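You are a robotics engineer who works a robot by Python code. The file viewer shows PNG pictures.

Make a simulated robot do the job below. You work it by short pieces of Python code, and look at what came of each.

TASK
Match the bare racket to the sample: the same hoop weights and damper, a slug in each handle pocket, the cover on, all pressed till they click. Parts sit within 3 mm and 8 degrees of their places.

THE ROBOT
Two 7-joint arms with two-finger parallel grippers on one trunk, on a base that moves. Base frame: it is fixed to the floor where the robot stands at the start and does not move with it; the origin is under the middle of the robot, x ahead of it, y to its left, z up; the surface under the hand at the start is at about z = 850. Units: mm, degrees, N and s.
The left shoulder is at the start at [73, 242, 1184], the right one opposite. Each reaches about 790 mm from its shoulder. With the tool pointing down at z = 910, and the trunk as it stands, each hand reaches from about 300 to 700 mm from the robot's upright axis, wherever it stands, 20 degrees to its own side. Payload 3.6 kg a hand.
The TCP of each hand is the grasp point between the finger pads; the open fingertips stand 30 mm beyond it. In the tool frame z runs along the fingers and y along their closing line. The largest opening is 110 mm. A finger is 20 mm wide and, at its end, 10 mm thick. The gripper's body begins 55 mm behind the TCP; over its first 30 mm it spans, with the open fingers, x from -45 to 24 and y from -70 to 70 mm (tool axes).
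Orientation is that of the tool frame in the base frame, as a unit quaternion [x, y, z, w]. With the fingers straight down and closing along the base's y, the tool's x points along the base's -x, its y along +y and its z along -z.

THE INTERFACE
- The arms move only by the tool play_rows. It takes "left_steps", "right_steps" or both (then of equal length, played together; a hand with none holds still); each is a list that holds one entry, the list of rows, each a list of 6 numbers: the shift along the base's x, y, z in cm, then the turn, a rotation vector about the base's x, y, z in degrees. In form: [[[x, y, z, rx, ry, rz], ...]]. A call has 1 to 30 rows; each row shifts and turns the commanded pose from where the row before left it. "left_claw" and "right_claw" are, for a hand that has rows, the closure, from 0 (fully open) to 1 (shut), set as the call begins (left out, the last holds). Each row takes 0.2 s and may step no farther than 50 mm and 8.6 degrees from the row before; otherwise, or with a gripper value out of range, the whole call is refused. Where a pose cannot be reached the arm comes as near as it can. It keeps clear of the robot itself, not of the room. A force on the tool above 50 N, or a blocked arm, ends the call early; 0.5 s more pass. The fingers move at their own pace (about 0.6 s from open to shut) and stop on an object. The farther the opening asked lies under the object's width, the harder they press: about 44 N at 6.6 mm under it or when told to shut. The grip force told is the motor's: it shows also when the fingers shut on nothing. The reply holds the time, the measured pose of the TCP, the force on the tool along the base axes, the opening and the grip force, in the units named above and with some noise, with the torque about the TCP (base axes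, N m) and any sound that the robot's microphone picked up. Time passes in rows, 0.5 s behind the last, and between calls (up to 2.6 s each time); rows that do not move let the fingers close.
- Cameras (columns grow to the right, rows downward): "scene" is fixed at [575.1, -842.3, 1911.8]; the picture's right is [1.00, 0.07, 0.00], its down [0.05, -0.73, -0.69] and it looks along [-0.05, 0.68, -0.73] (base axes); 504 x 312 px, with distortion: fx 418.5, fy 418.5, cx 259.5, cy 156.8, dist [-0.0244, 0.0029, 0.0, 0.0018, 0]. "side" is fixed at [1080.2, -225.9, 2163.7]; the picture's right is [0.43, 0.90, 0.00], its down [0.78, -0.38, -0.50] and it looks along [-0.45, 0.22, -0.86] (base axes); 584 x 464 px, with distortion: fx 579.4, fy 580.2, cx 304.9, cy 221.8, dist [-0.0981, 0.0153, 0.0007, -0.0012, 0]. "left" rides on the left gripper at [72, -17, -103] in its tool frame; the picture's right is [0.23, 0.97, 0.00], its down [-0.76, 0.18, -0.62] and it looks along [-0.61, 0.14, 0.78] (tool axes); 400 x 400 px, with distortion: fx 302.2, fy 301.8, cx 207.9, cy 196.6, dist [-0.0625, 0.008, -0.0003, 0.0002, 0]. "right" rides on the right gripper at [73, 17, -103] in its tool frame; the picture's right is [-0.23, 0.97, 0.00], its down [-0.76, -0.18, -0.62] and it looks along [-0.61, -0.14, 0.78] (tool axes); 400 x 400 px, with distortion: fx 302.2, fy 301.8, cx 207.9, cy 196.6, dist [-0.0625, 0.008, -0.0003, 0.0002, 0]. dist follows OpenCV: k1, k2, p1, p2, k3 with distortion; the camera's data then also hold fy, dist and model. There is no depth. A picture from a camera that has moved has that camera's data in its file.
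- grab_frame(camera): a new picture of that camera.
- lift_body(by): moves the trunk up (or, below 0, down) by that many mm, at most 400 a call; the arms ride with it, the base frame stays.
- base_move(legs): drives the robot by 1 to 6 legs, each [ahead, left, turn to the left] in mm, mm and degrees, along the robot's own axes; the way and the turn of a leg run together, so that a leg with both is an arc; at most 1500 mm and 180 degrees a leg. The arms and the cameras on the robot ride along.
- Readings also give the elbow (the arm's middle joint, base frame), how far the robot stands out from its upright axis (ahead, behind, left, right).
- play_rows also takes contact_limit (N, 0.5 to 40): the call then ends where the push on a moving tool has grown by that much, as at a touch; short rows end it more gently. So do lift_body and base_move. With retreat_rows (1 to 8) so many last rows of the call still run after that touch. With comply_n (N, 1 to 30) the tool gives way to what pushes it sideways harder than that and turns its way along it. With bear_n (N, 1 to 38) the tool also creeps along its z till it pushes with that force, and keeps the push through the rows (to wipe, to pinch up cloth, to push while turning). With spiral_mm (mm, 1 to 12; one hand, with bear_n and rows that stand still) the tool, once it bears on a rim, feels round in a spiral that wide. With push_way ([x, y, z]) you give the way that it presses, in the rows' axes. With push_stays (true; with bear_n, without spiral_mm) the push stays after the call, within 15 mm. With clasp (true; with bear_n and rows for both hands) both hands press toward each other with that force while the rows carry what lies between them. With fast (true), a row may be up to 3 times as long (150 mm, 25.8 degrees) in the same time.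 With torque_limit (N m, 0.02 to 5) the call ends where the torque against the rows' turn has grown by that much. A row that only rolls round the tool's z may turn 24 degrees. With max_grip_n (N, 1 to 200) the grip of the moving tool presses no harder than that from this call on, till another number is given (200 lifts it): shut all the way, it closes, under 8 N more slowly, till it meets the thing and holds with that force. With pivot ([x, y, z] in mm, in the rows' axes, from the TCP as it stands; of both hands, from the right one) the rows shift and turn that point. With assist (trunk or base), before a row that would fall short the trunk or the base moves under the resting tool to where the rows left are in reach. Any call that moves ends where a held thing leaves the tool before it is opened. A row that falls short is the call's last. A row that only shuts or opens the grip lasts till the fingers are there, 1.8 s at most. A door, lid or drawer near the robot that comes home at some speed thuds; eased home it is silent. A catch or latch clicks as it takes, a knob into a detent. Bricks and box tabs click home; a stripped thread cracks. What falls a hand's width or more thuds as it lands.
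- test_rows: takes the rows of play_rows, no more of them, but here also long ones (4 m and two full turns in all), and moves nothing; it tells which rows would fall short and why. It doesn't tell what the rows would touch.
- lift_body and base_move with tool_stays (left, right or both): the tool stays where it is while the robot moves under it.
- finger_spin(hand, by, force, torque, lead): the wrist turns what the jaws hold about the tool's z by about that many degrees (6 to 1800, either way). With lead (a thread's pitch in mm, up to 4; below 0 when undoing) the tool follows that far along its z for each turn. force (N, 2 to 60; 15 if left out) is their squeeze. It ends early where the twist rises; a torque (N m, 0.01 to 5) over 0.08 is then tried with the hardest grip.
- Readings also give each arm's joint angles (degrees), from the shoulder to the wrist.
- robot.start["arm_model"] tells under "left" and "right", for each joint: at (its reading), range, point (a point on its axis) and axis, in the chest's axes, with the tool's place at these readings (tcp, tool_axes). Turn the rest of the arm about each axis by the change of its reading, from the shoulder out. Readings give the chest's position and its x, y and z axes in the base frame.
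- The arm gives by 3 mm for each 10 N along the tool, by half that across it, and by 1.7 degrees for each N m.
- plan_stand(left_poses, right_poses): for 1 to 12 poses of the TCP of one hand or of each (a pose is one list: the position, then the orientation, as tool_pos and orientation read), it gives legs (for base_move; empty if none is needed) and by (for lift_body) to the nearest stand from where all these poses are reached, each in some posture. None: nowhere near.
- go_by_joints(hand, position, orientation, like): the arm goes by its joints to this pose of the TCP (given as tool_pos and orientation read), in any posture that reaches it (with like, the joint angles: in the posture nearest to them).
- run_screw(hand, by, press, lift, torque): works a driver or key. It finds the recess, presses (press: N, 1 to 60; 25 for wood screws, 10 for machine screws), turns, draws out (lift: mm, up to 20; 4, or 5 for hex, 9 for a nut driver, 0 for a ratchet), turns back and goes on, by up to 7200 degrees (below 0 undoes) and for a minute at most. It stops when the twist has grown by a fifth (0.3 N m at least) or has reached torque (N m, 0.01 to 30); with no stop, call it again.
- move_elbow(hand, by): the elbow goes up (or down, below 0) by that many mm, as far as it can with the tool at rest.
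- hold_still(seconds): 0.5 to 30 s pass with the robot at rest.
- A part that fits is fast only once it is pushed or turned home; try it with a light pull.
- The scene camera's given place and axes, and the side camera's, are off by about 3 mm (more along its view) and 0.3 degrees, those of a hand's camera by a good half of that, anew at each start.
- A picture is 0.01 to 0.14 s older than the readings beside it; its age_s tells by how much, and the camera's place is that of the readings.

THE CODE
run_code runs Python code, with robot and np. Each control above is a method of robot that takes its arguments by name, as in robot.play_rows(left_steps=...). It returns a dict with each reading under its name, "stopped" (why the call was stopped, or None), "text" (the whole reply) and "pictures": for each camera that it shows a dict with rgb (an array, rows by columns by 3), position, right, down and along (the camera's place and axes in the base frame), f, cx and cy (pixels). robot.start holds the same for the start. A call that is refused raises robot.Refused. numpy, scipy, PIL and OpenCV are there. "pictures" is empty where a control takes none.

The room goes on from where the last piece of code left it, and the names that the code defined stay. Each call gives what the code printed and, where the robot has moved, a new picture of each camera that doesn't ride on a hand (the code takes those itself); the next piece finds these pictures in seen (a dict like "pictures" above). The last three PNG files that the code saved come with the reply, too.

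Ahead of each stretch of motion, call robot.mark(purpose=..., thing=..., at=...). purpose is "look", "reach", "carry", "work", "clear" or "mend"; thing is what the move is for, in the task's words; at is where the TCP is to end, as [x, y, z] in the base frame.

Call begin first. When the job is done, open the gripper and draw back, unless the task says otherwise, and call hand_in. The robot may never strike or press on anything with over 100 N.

Request:
begin()

```text
The code runs in /workdir/runs/start0.
time: 0.0
left_tool_pos: [400.8, 207.2, 1104.3]
left_orientation: [0.0, 1.0, 0.0, 0.0]
left_contact_force: [-0.4, -0.9, 0.1]
left_torque: [0.0, 0.0, 0.01]
left_finger_gap: 109.7
left_grasp_force: 0.0
left_joint angles: [115.4, 51.2, -88.0, 120.8, 148.1, -120.4, 112.1]
left_elbow: [282.2, 465.0, 1250.0]
right_tool_pos: [377.7, -164.2, 1111.7]
right_orientation: [0.0, 1.0, -0.001, 0.0]
right_contact_force: [0.3, -0.1, 0.2]
right_torque: [0.05, -0.03, -0.01]
right_finger_gap: 110.0
right_grasp_force: 0.1
right_joint angles: [125.5, 44.7, -96.6, 123.7, -102.4, 109.5, -137.4]
right_elbow: [288.5, -437.0, 1290.4]
trunk travel left (down, up): [-300.0, 463.0]
robot x, y, heading: [0.8, 1.8, 0.1]
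stands out: [457.0, 270.0, 529.0, 505.0]
chest position: [55.1, 0.9, 1186.0]
chest axes: [[0.989, 0.0, -0.1479], [0.0, 1.0, 0.0], [0.1479, 0.0, 0.989]]
at 0 s; pictures: scene, side
```

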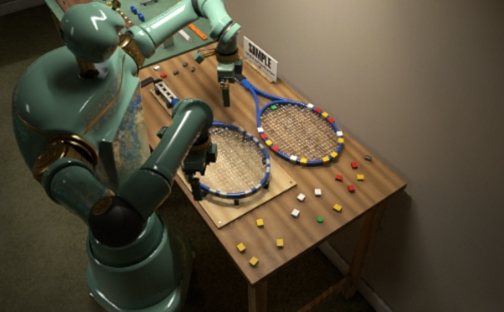

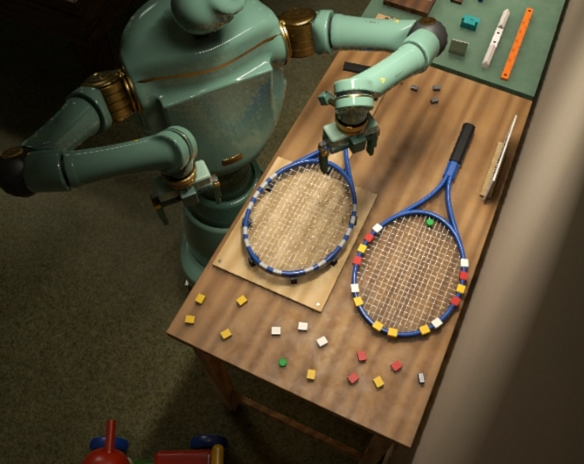

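```python
from PIL import Image
import cv2, json
print(robot.start.keys())
for k,v in robot.start.items():
    if k not in ('pictures','text'): print(k, v)
def save(p,name,scale=1,box=None):
    im=Image.fromarray(p['rgb'] if isinstance(p,dict) else p)
    if box: im=im.crop(box)
    im=im.resize((int(im.width*scale),int(im.height*scale)),Image.BICUBIC)
    im.save(name)
P=robot.start['pictures']
print({k:{a:b for a,b in v.items() if a!='rgb'} for k,v in P.items()})
save(P['side'],'side.png',2.5)
r=robot.grab_frame(camera='left'); print(r.keys()); L0=r['pictures']['left']
R0=robot.grab_frame(camera='right')['pictures']['right']
save(L0,'l.png',2.5); save(R0,'r.png',2.5)
```

```text
dict_keys(['stopped', 'text', 'time', 'left_tool_pos', 'left_orientation', 'left_contact_force', 'left_torque', 'left_finger_gap', 'left_grasp_force', 'left_joint angles', 'left_elbow', 'right_tool_pos', 'right_orientation', 'right_contact_force', 'right_torque', 'right_finger_gap', 'right_grasp_force', 'right_joint angles', 'right_elbow', 'trunk travel left (down, up)', 'robot x, y, heading', 'stands out', 'chest position', 'chest axes', 'pictures', 'arm_model'])
stopped None
time 0.0
left_tool_pos [400.8, 207.2, 1104.3]
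left_orientation [0.0, 1.0, 0.0, 0.0]
left_contact_force [-0.4, -0.9, 0.1]
left_torque [0.0, 0.0, 0.01]
left_finger_gap 109.7
left_grasp_force 0.0
left_joint angles [115.4, 51.2, -88.0, 120.8, 148.1, -120.4, 112.1]
left_elbow [282.2, 465.0, 1250.0]
right_tool_pos [377.7, -164.2, 1111.7]
right_orientation [0.0, 1.0, -0.001, 0.0]
right_contact_force [0.3, -0.1, 0.2]
right_torque [0.05, -0.03, -0.01]
right_finger_gap 110.0
right_grasp_force 0.1
right_joint angles [125.5, 44.7, -96.6, 123.7, -102.4, 109.5, -137.4]
right_elbow [288.5, -437.0, 1290.4]
trunk travel left (down, up) [-300.0, 463.0]
robot x, y, heading [0.8, 1.8, 0.1]
stands out [457.0, 270.0, 529.0, 505.0]
chest position [55.1, 0.9, 1186.0]
chest axes [[0.989, 0.0, -0.1479], [0.0, 1.0, 0.0], [0.1479, 0.0, 0.989]]
arm_model {'left': {'at': [115.45, 51.18, -88.01, 120.79, 148.14, -120.4, 112.1], 'range': [[-66.0, 170.0], [-23.0, 147.0], [-147.0, 147.0], [2.0, 144.0], [-164.0, 164.0], [-164.0, 164.0], [-172.0, 172.0]], 'point': [[19.4, 173.7, 0.2], [19.4, 241.7, 0.2], [72.3, 314.6, 25.4], [216.0, 466.5, 95.0], [268.2, 390.3, 123.5], [327.2, 206.8, 158.1], [335.4, 206.8, 103.7]], 'axis': [[0.0, -1.0, 0.0], [-0.4301, 0.0, 0.9028], [-0.5659, -0.7791, -0.2697], [0.4543, -0.0218, -0.8906], [-0.3013, 0.937, -0.1766], [-0.8681, 0.3253, 0.375], [-0.1488, 0.0006, 0.9889]], 'slides': [False, False, False, False, False, False, False], 'tcp': [355.5, 206.7, -29.8], 'tool_axes': [[-0.9889, -0.0009, -0.1488], [-0.0008, 1.0, -0.0007], [0.1488, -0.0006, -0.9889]]}, 'right': {'at': [125.46, 44.67, -96.56, 123.67, -102.44, 109.49, -137.4], 'range': [[-66.0, 170.0], [-23.0, 147.0], [-147.0, 147.0], [2.0, 144.0], [-164.0, 164.0], [-164.0, 164.0], [-172.0, 172.0]], 'point': [[19.4, -173.7, 0.2], [19.4, -241.7, 0.2], [73.6, -307.5, 38.8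], [218.6, -440.5, 138.1], [262.0, -356.0, 156.0], [302.6, -164.5, 162.1], [310.7, -164.5, 107.7]], 'axis': [[0.0, -1.0, 0.0], [0.5805, 0.0, -0.8143], [0.5791, -0.703, 0.4128], [-0.5113, 0.0812, 0.8556], [0.2074, 0.9778, 0.0311], [-0.5061, 0.6374, -0.581], [0.1474, 0.0001, -0.9891]], 'slides': [False, False, False, False, False, False, False], 'tcp': [330.6, -164.5, -25.8], 'tool_axes': [[-0.9891, -0.0002, -0.1474], [-0.0002, 1.0, 0.0001], [0.1474, 0.0001, -0.9891]]}}
{'scene': {'position': array([ 575.1, -842.3, 1911.8]), 'right': array([0.9972, 0.0744, 0.    ]), 'down': array([ 0.0541, -0.7254, -0.6862]), 'along': array([-0.0511,  0.6843, -0.7275]), 'f': 418.5, 'cx': 259.5, 'cy': 156.8, 'fy': 418.5, 'dist': array([-0.0244,  0.0029,  0.    ,  0.0018,  0.    ]), 'model': 'radial', 'age_s': 0.069}, 'right': {'position': array([ 303.9, -148.2, 1216.1]), 'right': array([ 2.269e-01,  9.739e-01, -4.000e-04]), 'down': array([ 0.7615, -0.1772,  0.6235]), 'along': array([ 0.6072, -0.1418, -0.7818]), 'f': 302.2, 'cx': 207.9, 'cy': 196.6, 'fy': 301.8, 'dist': array([-0.0625,  0.008 , -0.0003,  0.0002,  0.    ]), 'model': 'radial', 'age_s': 0.029}, 'left': {'position': array([ 328.5,  190.3, 1207.2]), 'right': array([-2.288e-01,  9.734e-01, -7.000e-04]), 'down': array([0.7614, 0.1794, 0.6229]), 'along': array([ 0.6065,  0.1419, -0.7823]), 'f': 302.2, 'cx': 207.9, 'cy': 196.6, 'fy': 301.8, 'dist': array([-0.0625,  0.008 , -0.0003,  0.0002,  0.    ]), 'model': 'radial', 'age_s': 0.022}, 'side': {'position': array([1080.2, -225.9, 2163.7]), 'right': array([0.4344, 0.9007, 0.    ]), 'down': array([ 0.7776, -0.3751, -0.5046]), 'along': array([-0.4545,  0.2192, -0.8633]), 'f': 579.4, 'cx': 304.9, 'cy': 221.8, 'fy': 580.2, 'dist': array([-0.0981,  0.0153,  0.0007, -0.0012,  0.    ]), 'model':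 'radial', 'age_s': 0.051}}
dict_keys(['stopped', 'text', 'taken', 'pictures'])
at 0 s; pictures: side.png, l.png, r.png
```

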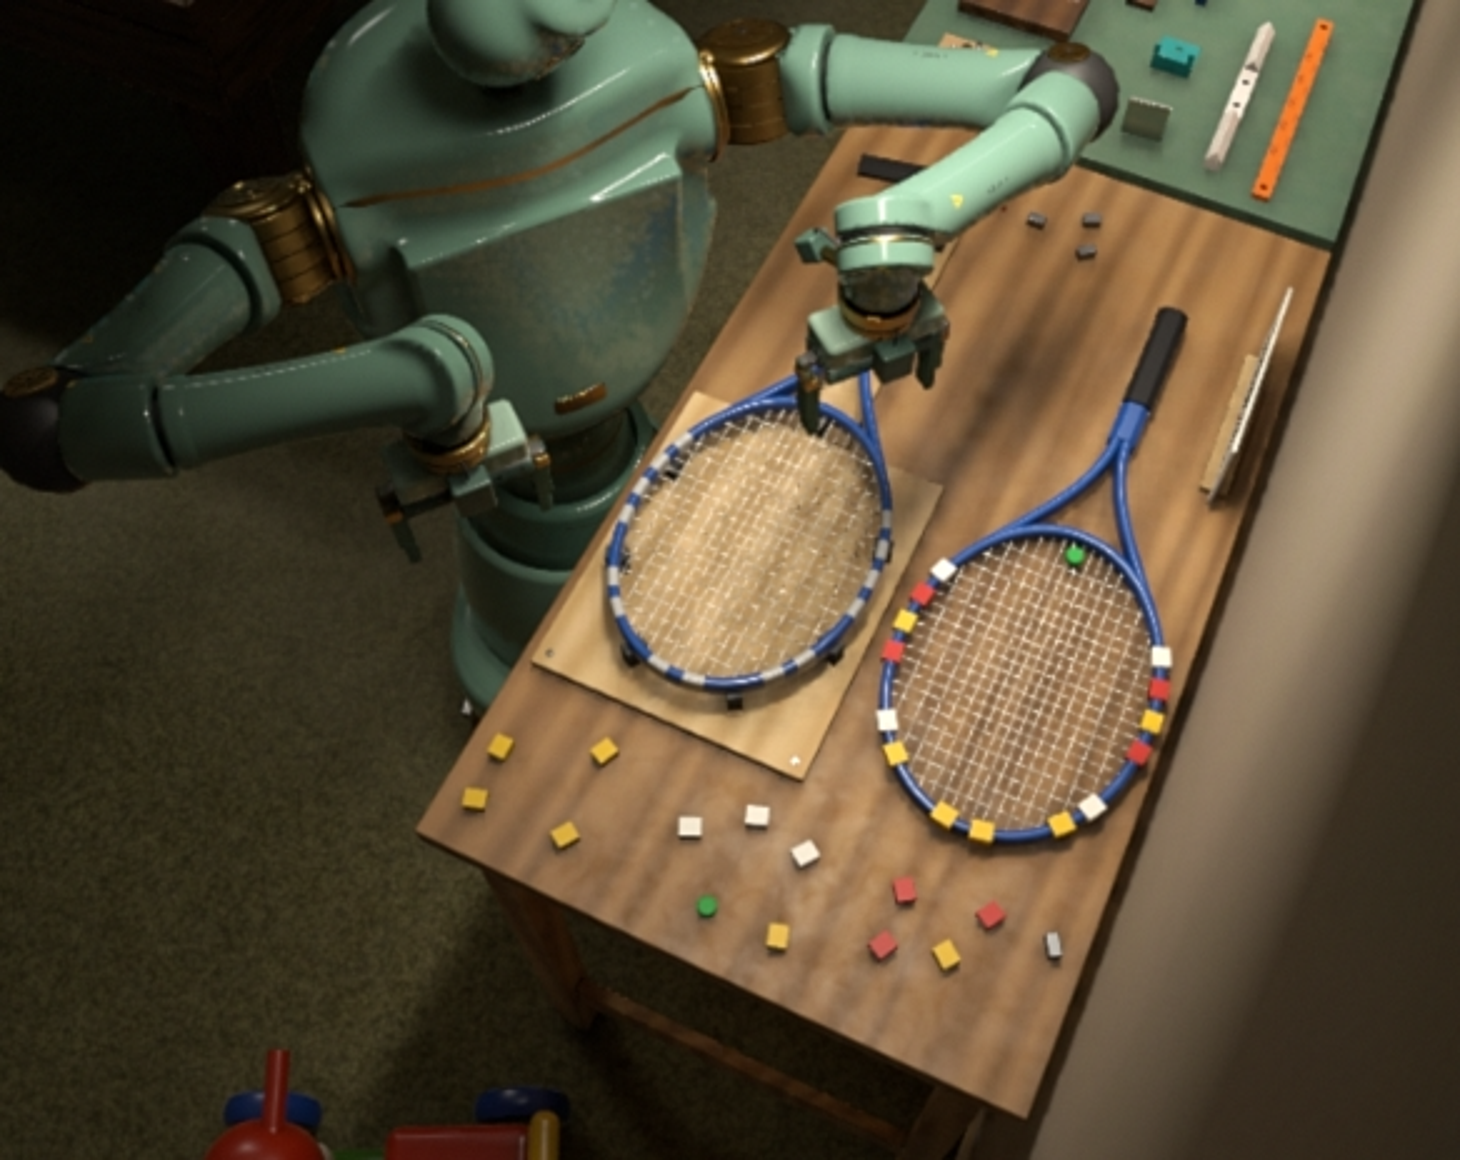

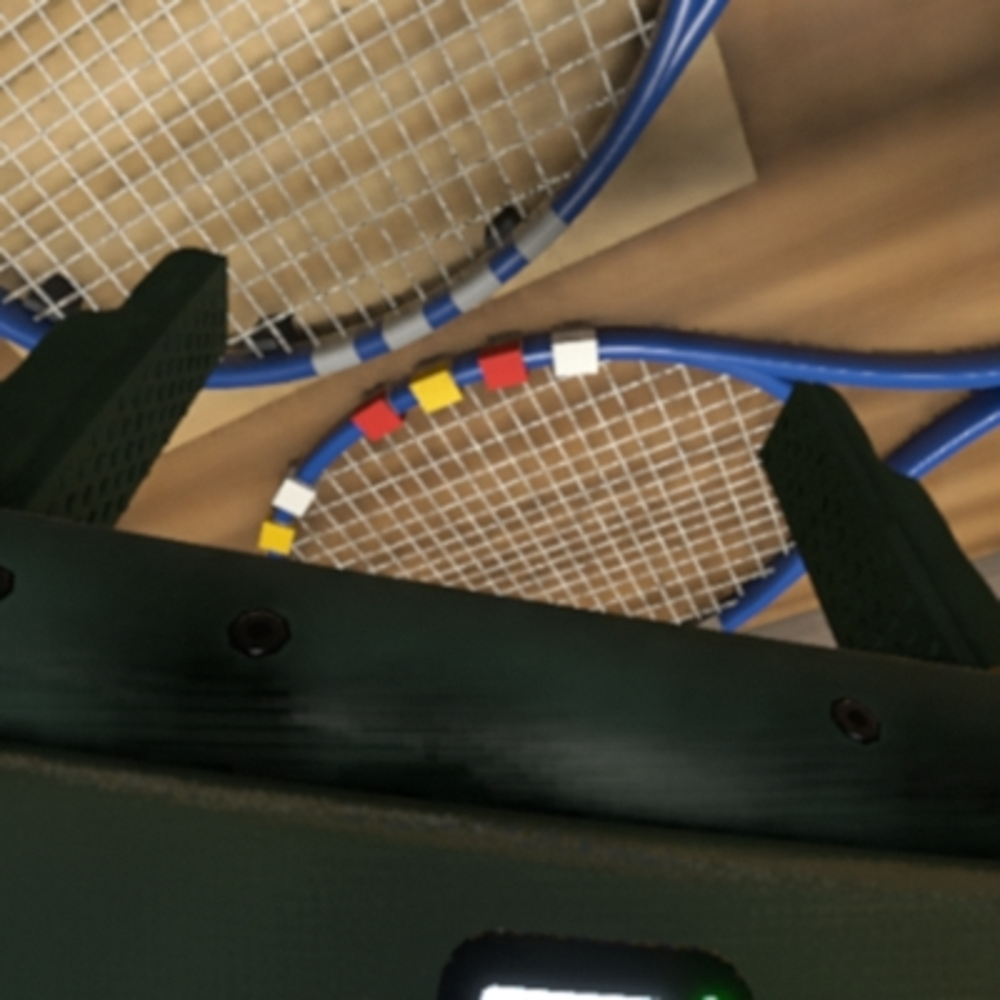

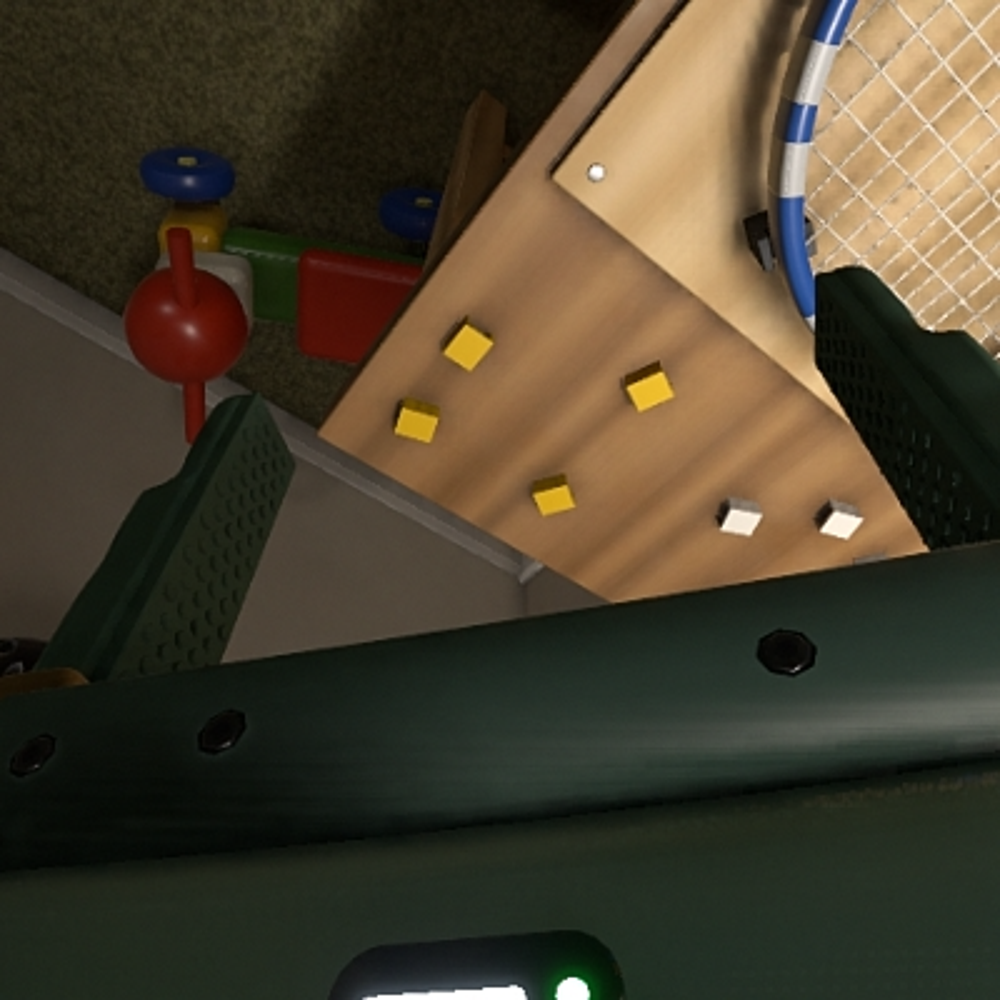

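```python
def grab(cam,n=6):
    ps=[robot.grab_frame(camera=cam)['pictures'][cam] for i in range(n)]
    p=dict(ps[-1]); p['rgb']=np.clip(np.mean([q['rgb'].astype(float) for q in ps],0)+.5,0,255).astype(np.uint8)
    p['same']=all((q['rgb']==ps[0]['rgb']).all() for q in ps)
    return p
SC0=grab('scene',8); SD0=grab('side',8); print(SC0['same'],SD0['same'])
save(SC0,'a.png',6,(120,20,320,200))
save(SC0,'b.png',5,(170,90,420,290))
save(SD0,'c.png',5,(320,30,560,230))
```

```text
False False
at 0 s; pictures: a.png, b.png, c.png
```

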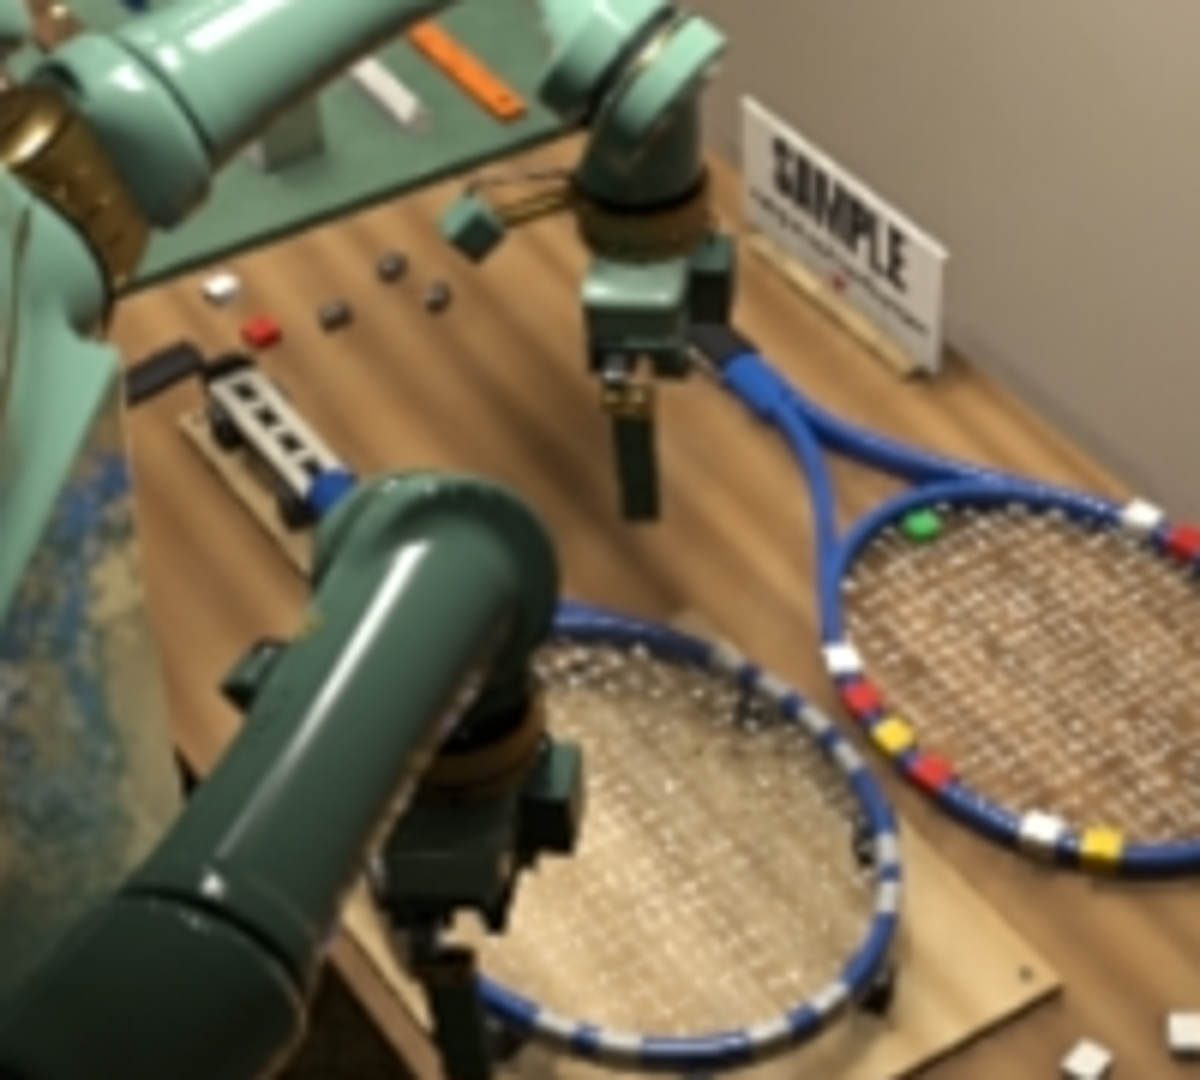

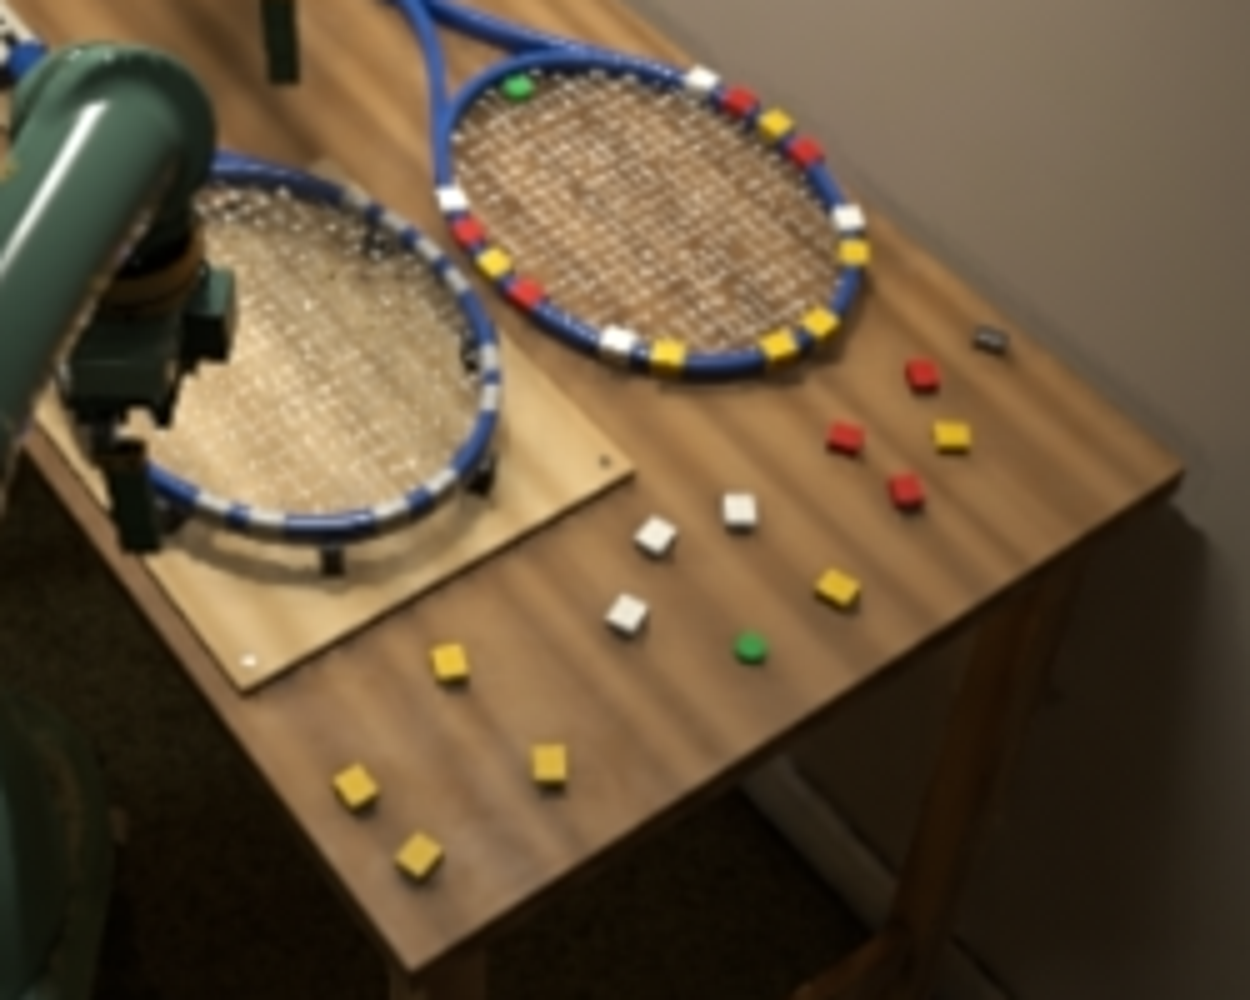

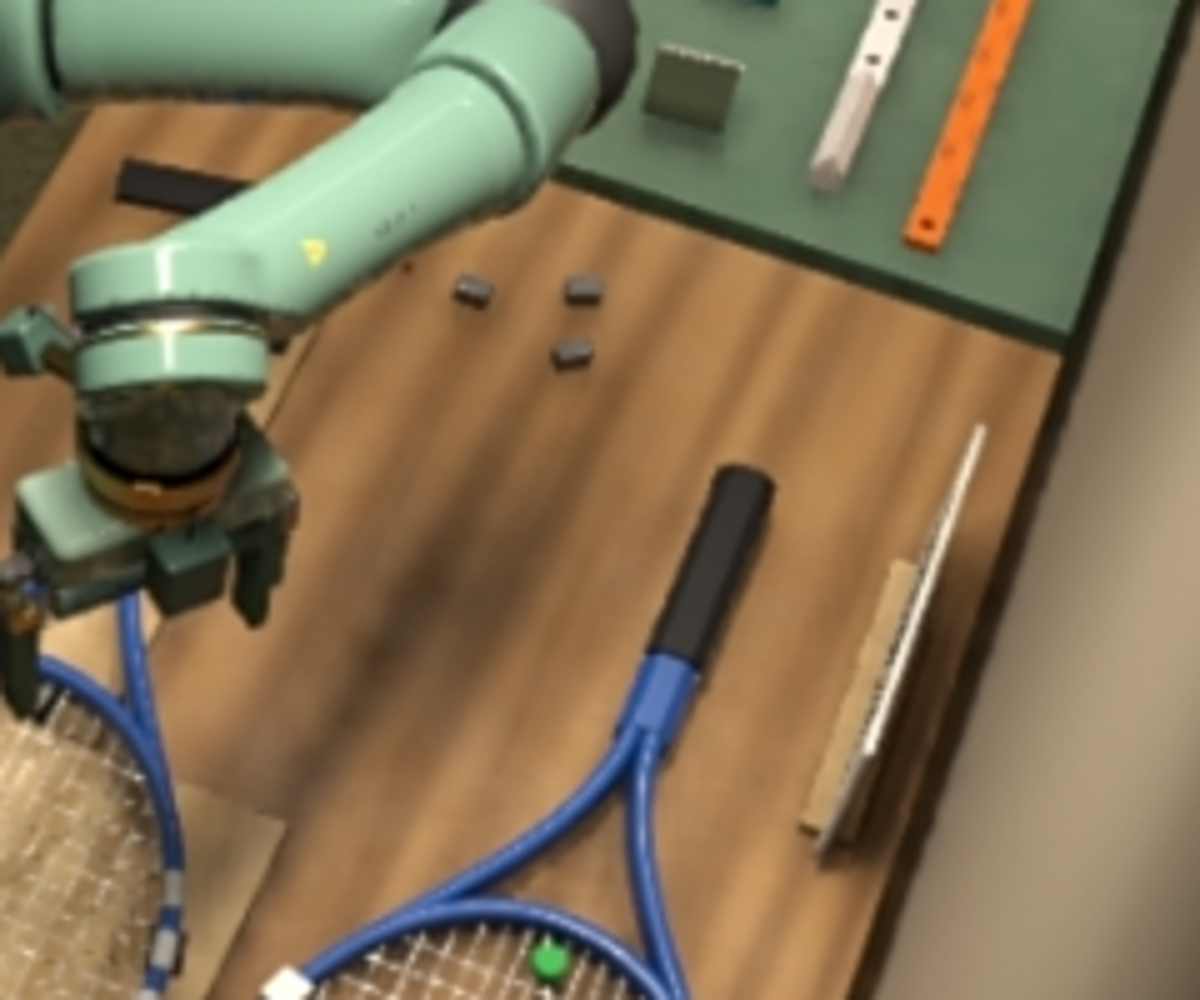

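```python
from scipy.spatial.transform import Rotation as Rot
from scipy.optimize import least_squares
np.set_printoptions(precision=2,suppress=True,linewidth=160)
def Kof(p): return np.array([[p['f'],0,p['cx']],[0,p['fy'],p['cy']],[0,0,1.]])
def Rof(p):
    M=np.array([p['right'],p['down'],p['along']],float)
    u,s,vt=np.linalg.svd(M); return u@vt
def proj(p,X):
    X=np.asarray(X,float); sh=X.shape[:-1]; X=X.reshape(-1,3)
    c=(X-p['position'])@Rof(p).T
    x=c[:,0]/c[:,2]; y=c[:,1]/c[:,2]; k1,k2,p1,p2,k3=p['dist']; r2=x*x+y*y
    d=1+k1*r2+k2*r2**2+k3*r2**3
    xd=x*d+2*p1*x*y+p2*(r2+2*x*x); yd=y*d+p1*(r2+2*y*y)+2*p2*x*y
    o=np.stack([p['f']*xd+p['cx'],p['fy']*yd+p['cy']],-1)
    o[(c[:,2]<=0)|(r2>3)]=-1e4
    return o.reshape(*sh,2)
def ray(p,uv):
    uv=np.asarray(uv,float).reshape(-1,1,2)
    n=cv2.undistortPointsIter(uv,Kof(p),np.array(p['dist'],float),None,None,(3,50,1e-9)).reshape(-1,2)
    d=np.c_[n,np.ones(len(n))]@Rof(p)
    return d/np.linalg.norm(d,axis=1)[:,None]
def onz(p,uv,z):
    d=ray(p,uv); t=(z-p['position'][2])/d[:,2]
    o=p['position']+d*t[:,None]
    return o[0] if np.ndim(uv)==1 else o
def tri(obs):
    A=np.zeros((3,3)); b=np.zeros(3)
    for p,uv in obs:
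        d=ray(p,uv)[0]; M=np.eye(3)-np.outer(d,d); A+=M; b+=M@p['position']
    X=np.linalg.solve(A,b)
    return X,[np.round(proj(p,X)-uv,2) for p,uv in obs]
def ortho(p,c,z,w,h,s=2,ang=0):
    # top view: picture's right = u (ang from +x), picture's up = v
    a=np.radians(ang); eu=np.array([np.cos(a),np.sin(a),0]); ev=np.array([-np.sin(a),np.cos(a),0])
    U,V=np.meshgrid((np.arange(int(w*s))+.5)/s-w/2,-((np.arange(int(h*s))+.5)/s-h/2))
    X=np.array([c[0],c[1],z])+U[...,None]*eu+V[...,None]*ev
    m=proj(p,X).astype(np.float32)
    return cv2.remap(p['rgb'],m[...,0],m[...,1],cv2.INTER_CUBIC)
def blobs(p,col,amin=6):
    hsv=cv2.cvtColor(p['rgb'],cv2.COLOR_RGB2HSV).astype(int); H,S,V=hsv[...,0],hsv[...,1],hsv[...,2]
    m={'y':(H>=19)&(H<=32)&(S>150)&(V>150),'r':((H<5)|(H>172))&(S>140)&(V>120),'w':(S<55)&(V>190),'g':(H>50)&(H<80)&(S>130)&(V>90)}[col]
    n,l,st,ce=cv2.connectedComponentsWithStats(m.astype(np.uint8))
    return [(ce[i],st[i,4]) for i in range(1,n) if st[i,4]>=amin]
for col in 'yrwg':
    A=blobs(SD0,col,20); B=blobs(SC0,col,8)
    for a,aa in A:
        best=None
        for b,bb in B:
            X,e=tri([(SD0,a),(SC0,b)]); er=np.abs(e).sum()
            if 840<X[2]<920 and (best is None or er<best[0]): best=(er,X,b,bb)
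        if best and best[0]<4: print(col,a,aa,best[2],best[3],best[1],round(best[0],2))
Image.fromarray(ortho(SD0,(520,250),865,900,1200,1.1)).save('a.png')
Image.fromarray(ortho(SC0,(520,250),865,900,1200,1.1)).save('b.png')
```

```text
y [361.47 247.63] 43 [268.56 142.12] 16 [531.49 196.08 882.41] 2.42
y [460.44 288.37] 57 [324.62 114.38] 13 [732.68 361.83 879.04] 3.17
y [199.62 297.78] 65 [240.76 246.2 ] 41 [ 476.67 -216.87  868.81] 2.51
y [241.22 299.28] 67 [259.57 221.18] 49 [ 523.85 -127.5   869.09] 2.43
y [357.49 300.74] 39 [303.47 159.84] 19 [653.29 119.18 883.76] 2.66
y [189.46 318.43] 68 [253.38 260.19] 26 [ 515.88 -257.73  867.86] 2.13
y [377.65 325.13] 52 [324.77 158.32] 22 [725.94 134.21 880.13] 3.54
y [424.2  329.13] 55 [340.61 140.  ] 23 [783.54 226.53 881.34] 2.77
y [392.54 331.63] 54 [333.12 153.67] 24 [755.09 157.64 880.55] 3.68
y [225.61 332.92] 61 [279.53 241.58] 45 [ 586.27 -193.24  868.76] 2.52
y [310.91 373.97] 35 [337.05 206.2 ] 41 [758.82 -55.12 868.79] 3.82
y [378.19 380.99] 72 [359.69 176.03] 36 [839.47  74.09 868.31] 3.68
r [368.84 237.22] 45 [263.15 136.05] 20 [510.85 229.09 877.99] 2.97
r [356.91 260.05] 44 [274.71 148.24] 17 [554.84 170.94 878.61] 3.02
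r [463.17 275.33] 48 [317.56 109.44] 18 [706.71 386.47 880.62] 3.18
r [455.06 300.61] 51 [330.84 119.68] 19 [754.36 331.62 880.85] 3.19
r [361.4  355.28] 43 [338.69 177.  ] 13 [770.3   68.49 864.85] 2.7
r [395.96 365.94] 54 [354.12 164.59] 17 [826.3  128.64 863.32] 3.42
r [352.92 377.  ] 37 [350.78 187.61] 18 [806.58  27.23 863.96] 2.48
w [503.73  17.14] 88 [166.18  16.51] 544 [ -30.2  1051.76  876.01] 3.56
w [356.94 100.08] 200 [164.66  93.79] 29 [116.99 405.21 908.29] 1.42
w [377.06 227.45] 51 [260.   129.16] 25 [497.06 260.3  881.78] 2.69
w [464.02 262.14] 51 [309.71 105.06] 17 [677.39 407.99 882.09] 3.42
w [277.36 270.59] 22 [257.09 185.45] 11 [509.06 -23.42 908.45] 3.11
w [354.37 287.4 ] 62 [293.07 157.11] 27 [618.79 129.27 883.1 ] 3.14
w [436.43 322.02] 61 [339.24 132.95] 21 [781.   261.84 881.52] 3.07
w [302.38 325.81] 58 [300.81 196.23] 26 [646.88 -23.05 867.29] 3.17
w [275.5 330. ] 56 [295.08 211.92] 26 [629.44 -84.64 867.48] 2.71
w [321.67 340.87] 61 [317.26 191.19] 27 [699.2    1.69 866.43] 3.38
at 0 s; pictures: a.png, b.png
```

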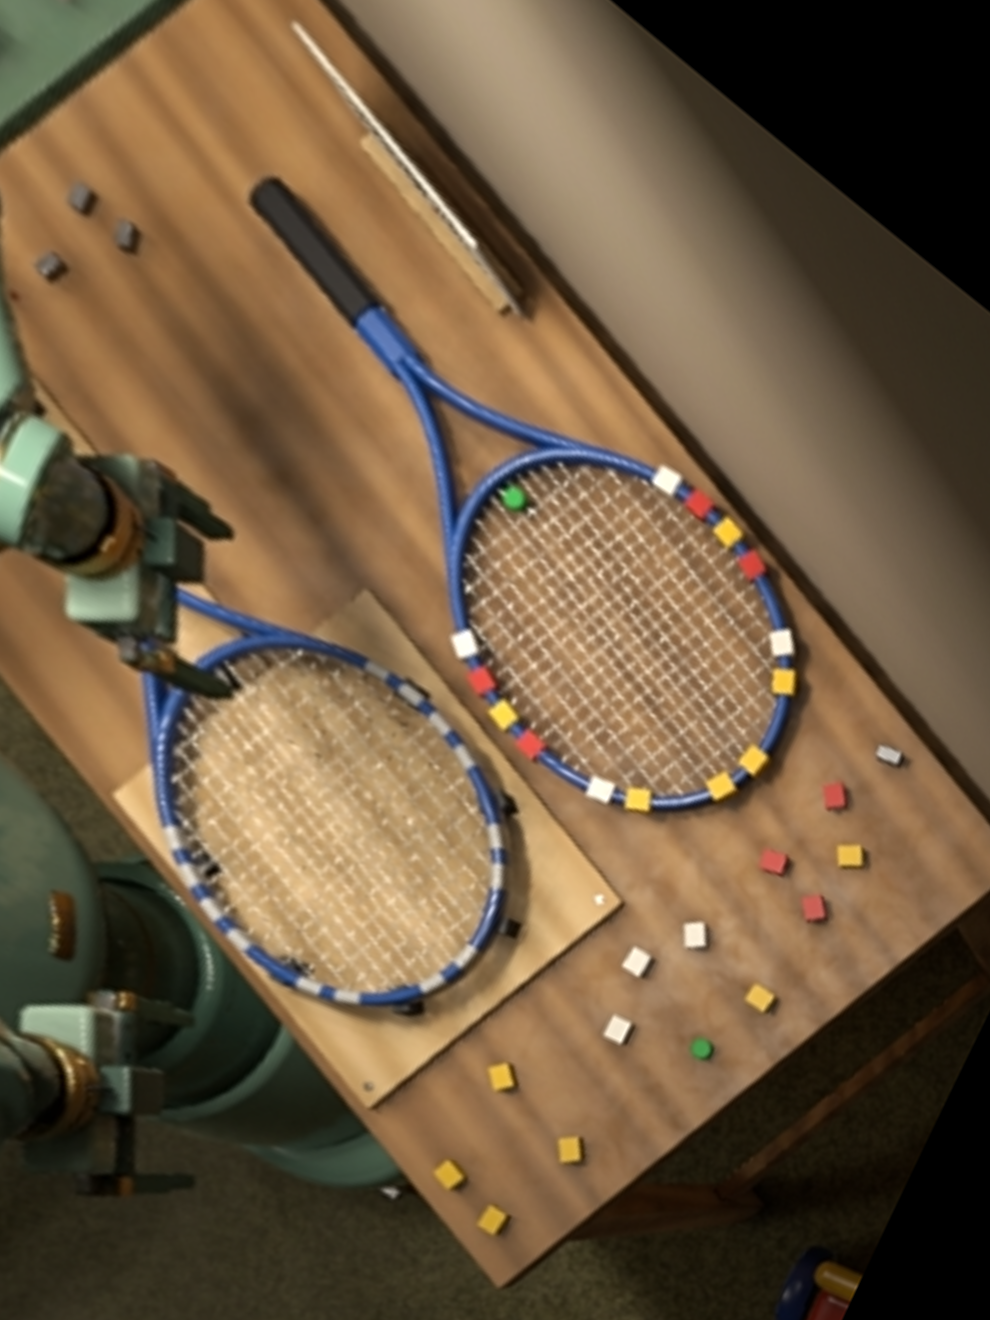

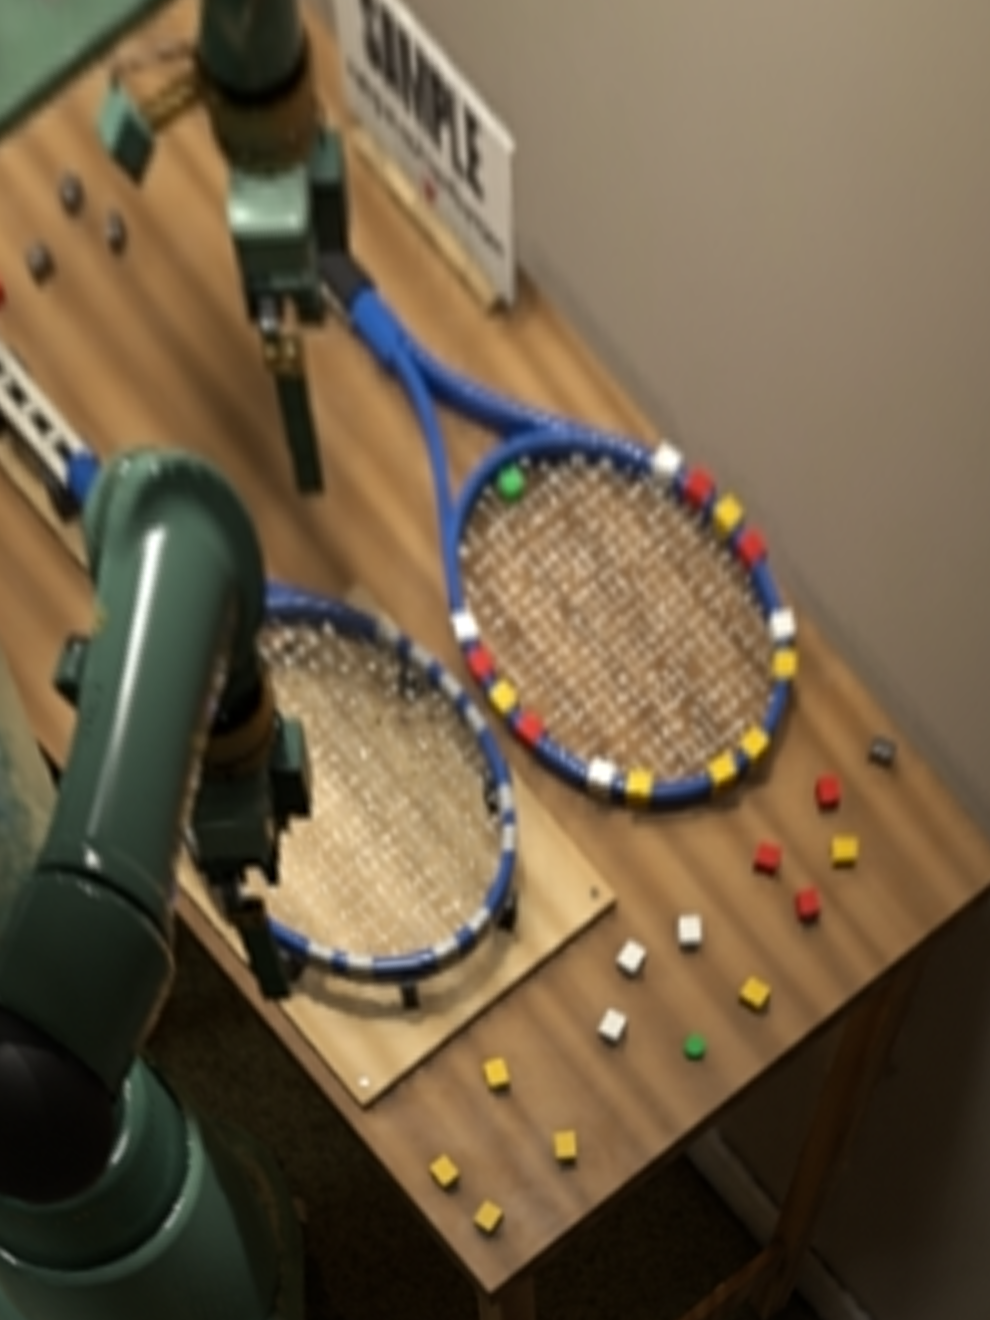

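```python
L0=grab('left',10); R0=grab('right',10)
save(R0,'a.png',7,(145,115,355,225))
save(L0,'b.png',7,(90,60,260,230))
save(R0,'c.png',7,(270,0,400,150))
```

```text
at 0 s; pictures: a.png, b.png, c.png
```

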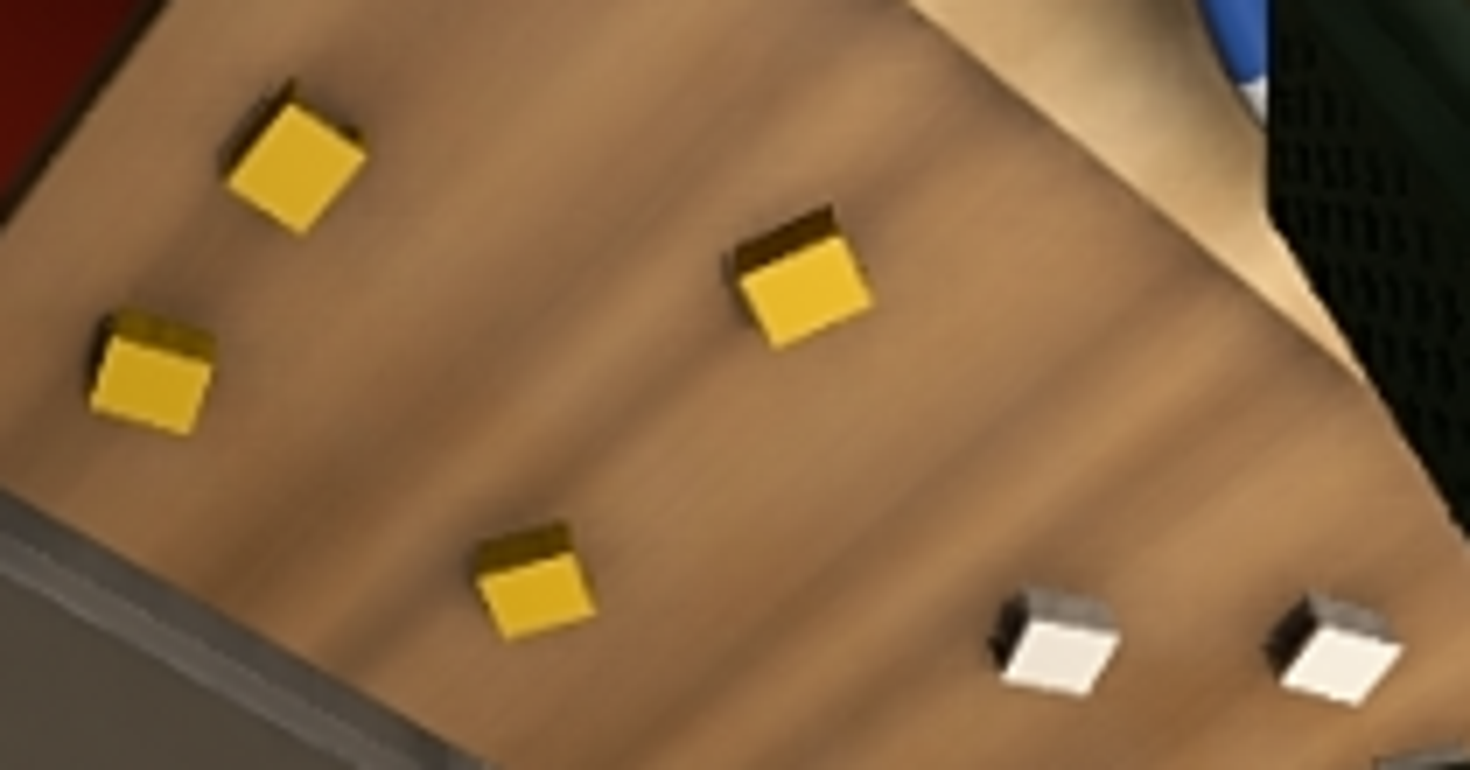

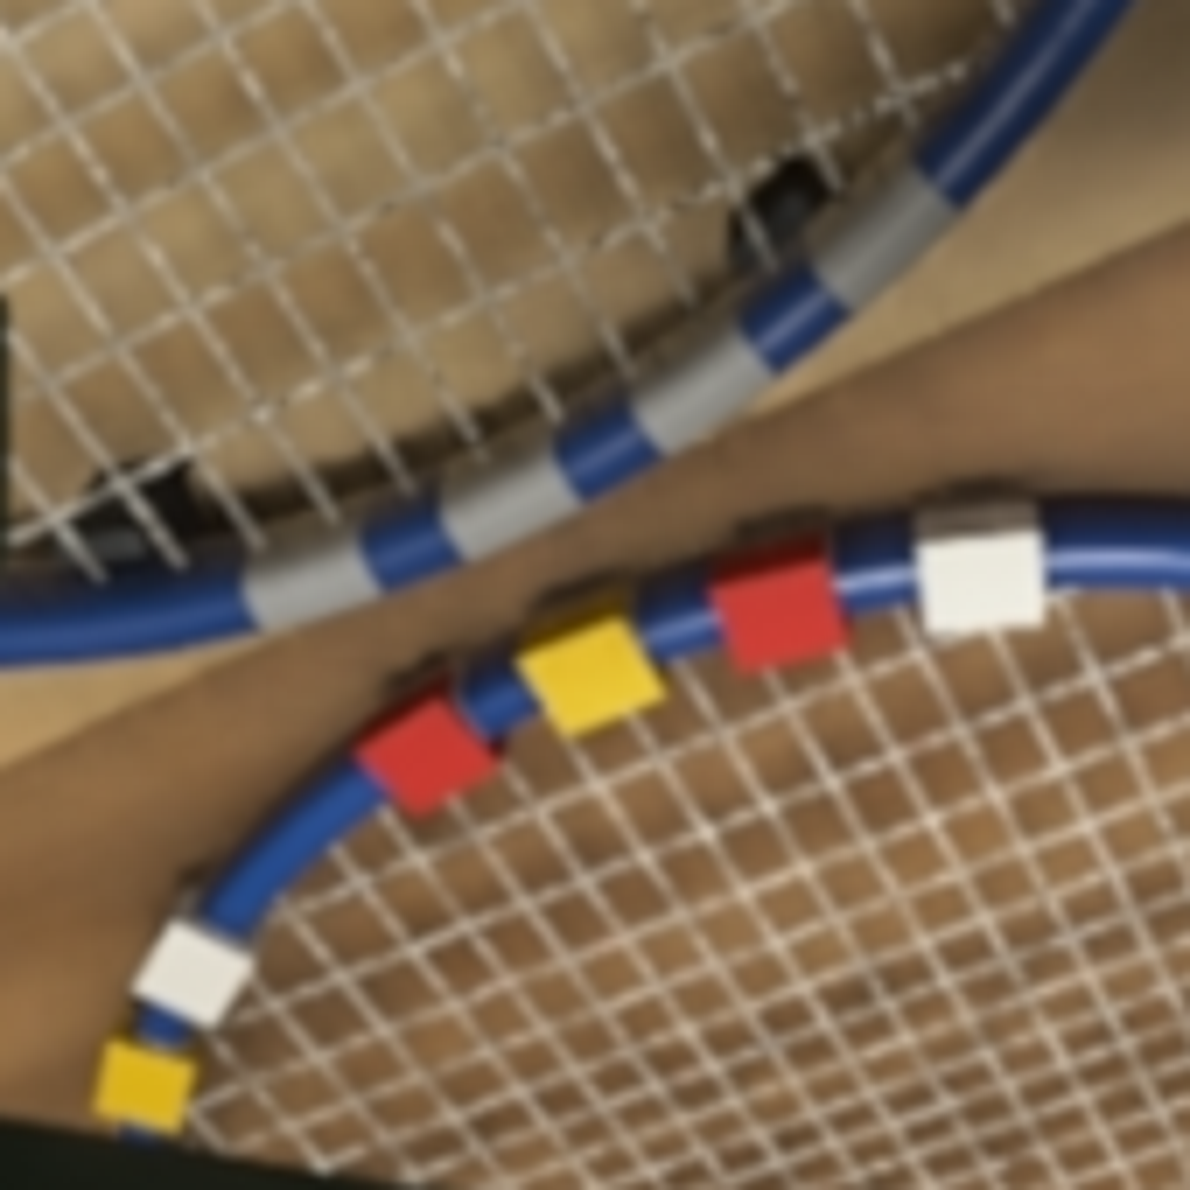

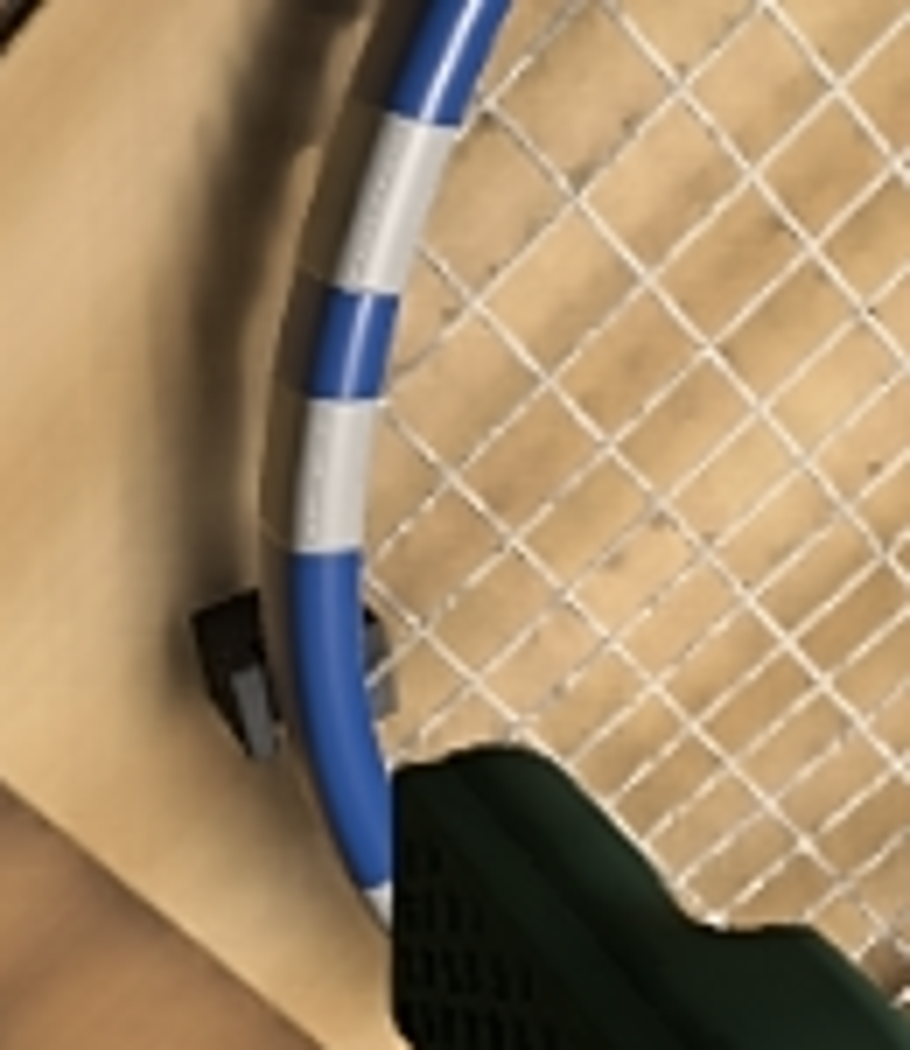

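```python
for col in 'yrw':
    print('R',col,[(np.round(a,1),n) for a,n in blobs(R0,col,40)])
    print('L',col,[(np.round(a,1),n) for a,n in blobs(L0,col,40)])
Image.fromarray(ortho(R0,(560,-150),864,260,280,5)).save('a.png')
Image.fromarray(ortho(L0,(560,200),878,200,220,6)).save('b.png')
```

```text
R y [(array([186.9, 138.8]), np.int32(201)), (array([260. , 156.3]), np.int32(195)), (array([166.1, 169.8]), np.int32(160)), (array([221.4, 199.8]), np.int32(138))]
L y [(array([174.4, 156.4]), np.int32(204)), (array([109.9, 214.7]), np.int32(134))]
R r []
L r [(array([201.2, 147.4]), np.int32(213)), (array([150.6, 167.5]), np.int32(186))]
R w [(array([328.2,  26.6]), np.int32(191)), (array([318.8,  67.8]), np.int32(131)), (array([296.1, 208.2]), np.int32(104)), (array([336.1, 209.4]), np.int32(106)), (array([228.6, 395.6]), np.int32(96)), (array([184.3, 397.5]), np.int32(218))]
L w [(array([230. , 143.3]), np.int32(227)), (array([117.2, 198.8]), np.int32(134)), (array([217.4, 397.7]), np.int32(199))]
at 0 s; pictures: a.png, b.png
```

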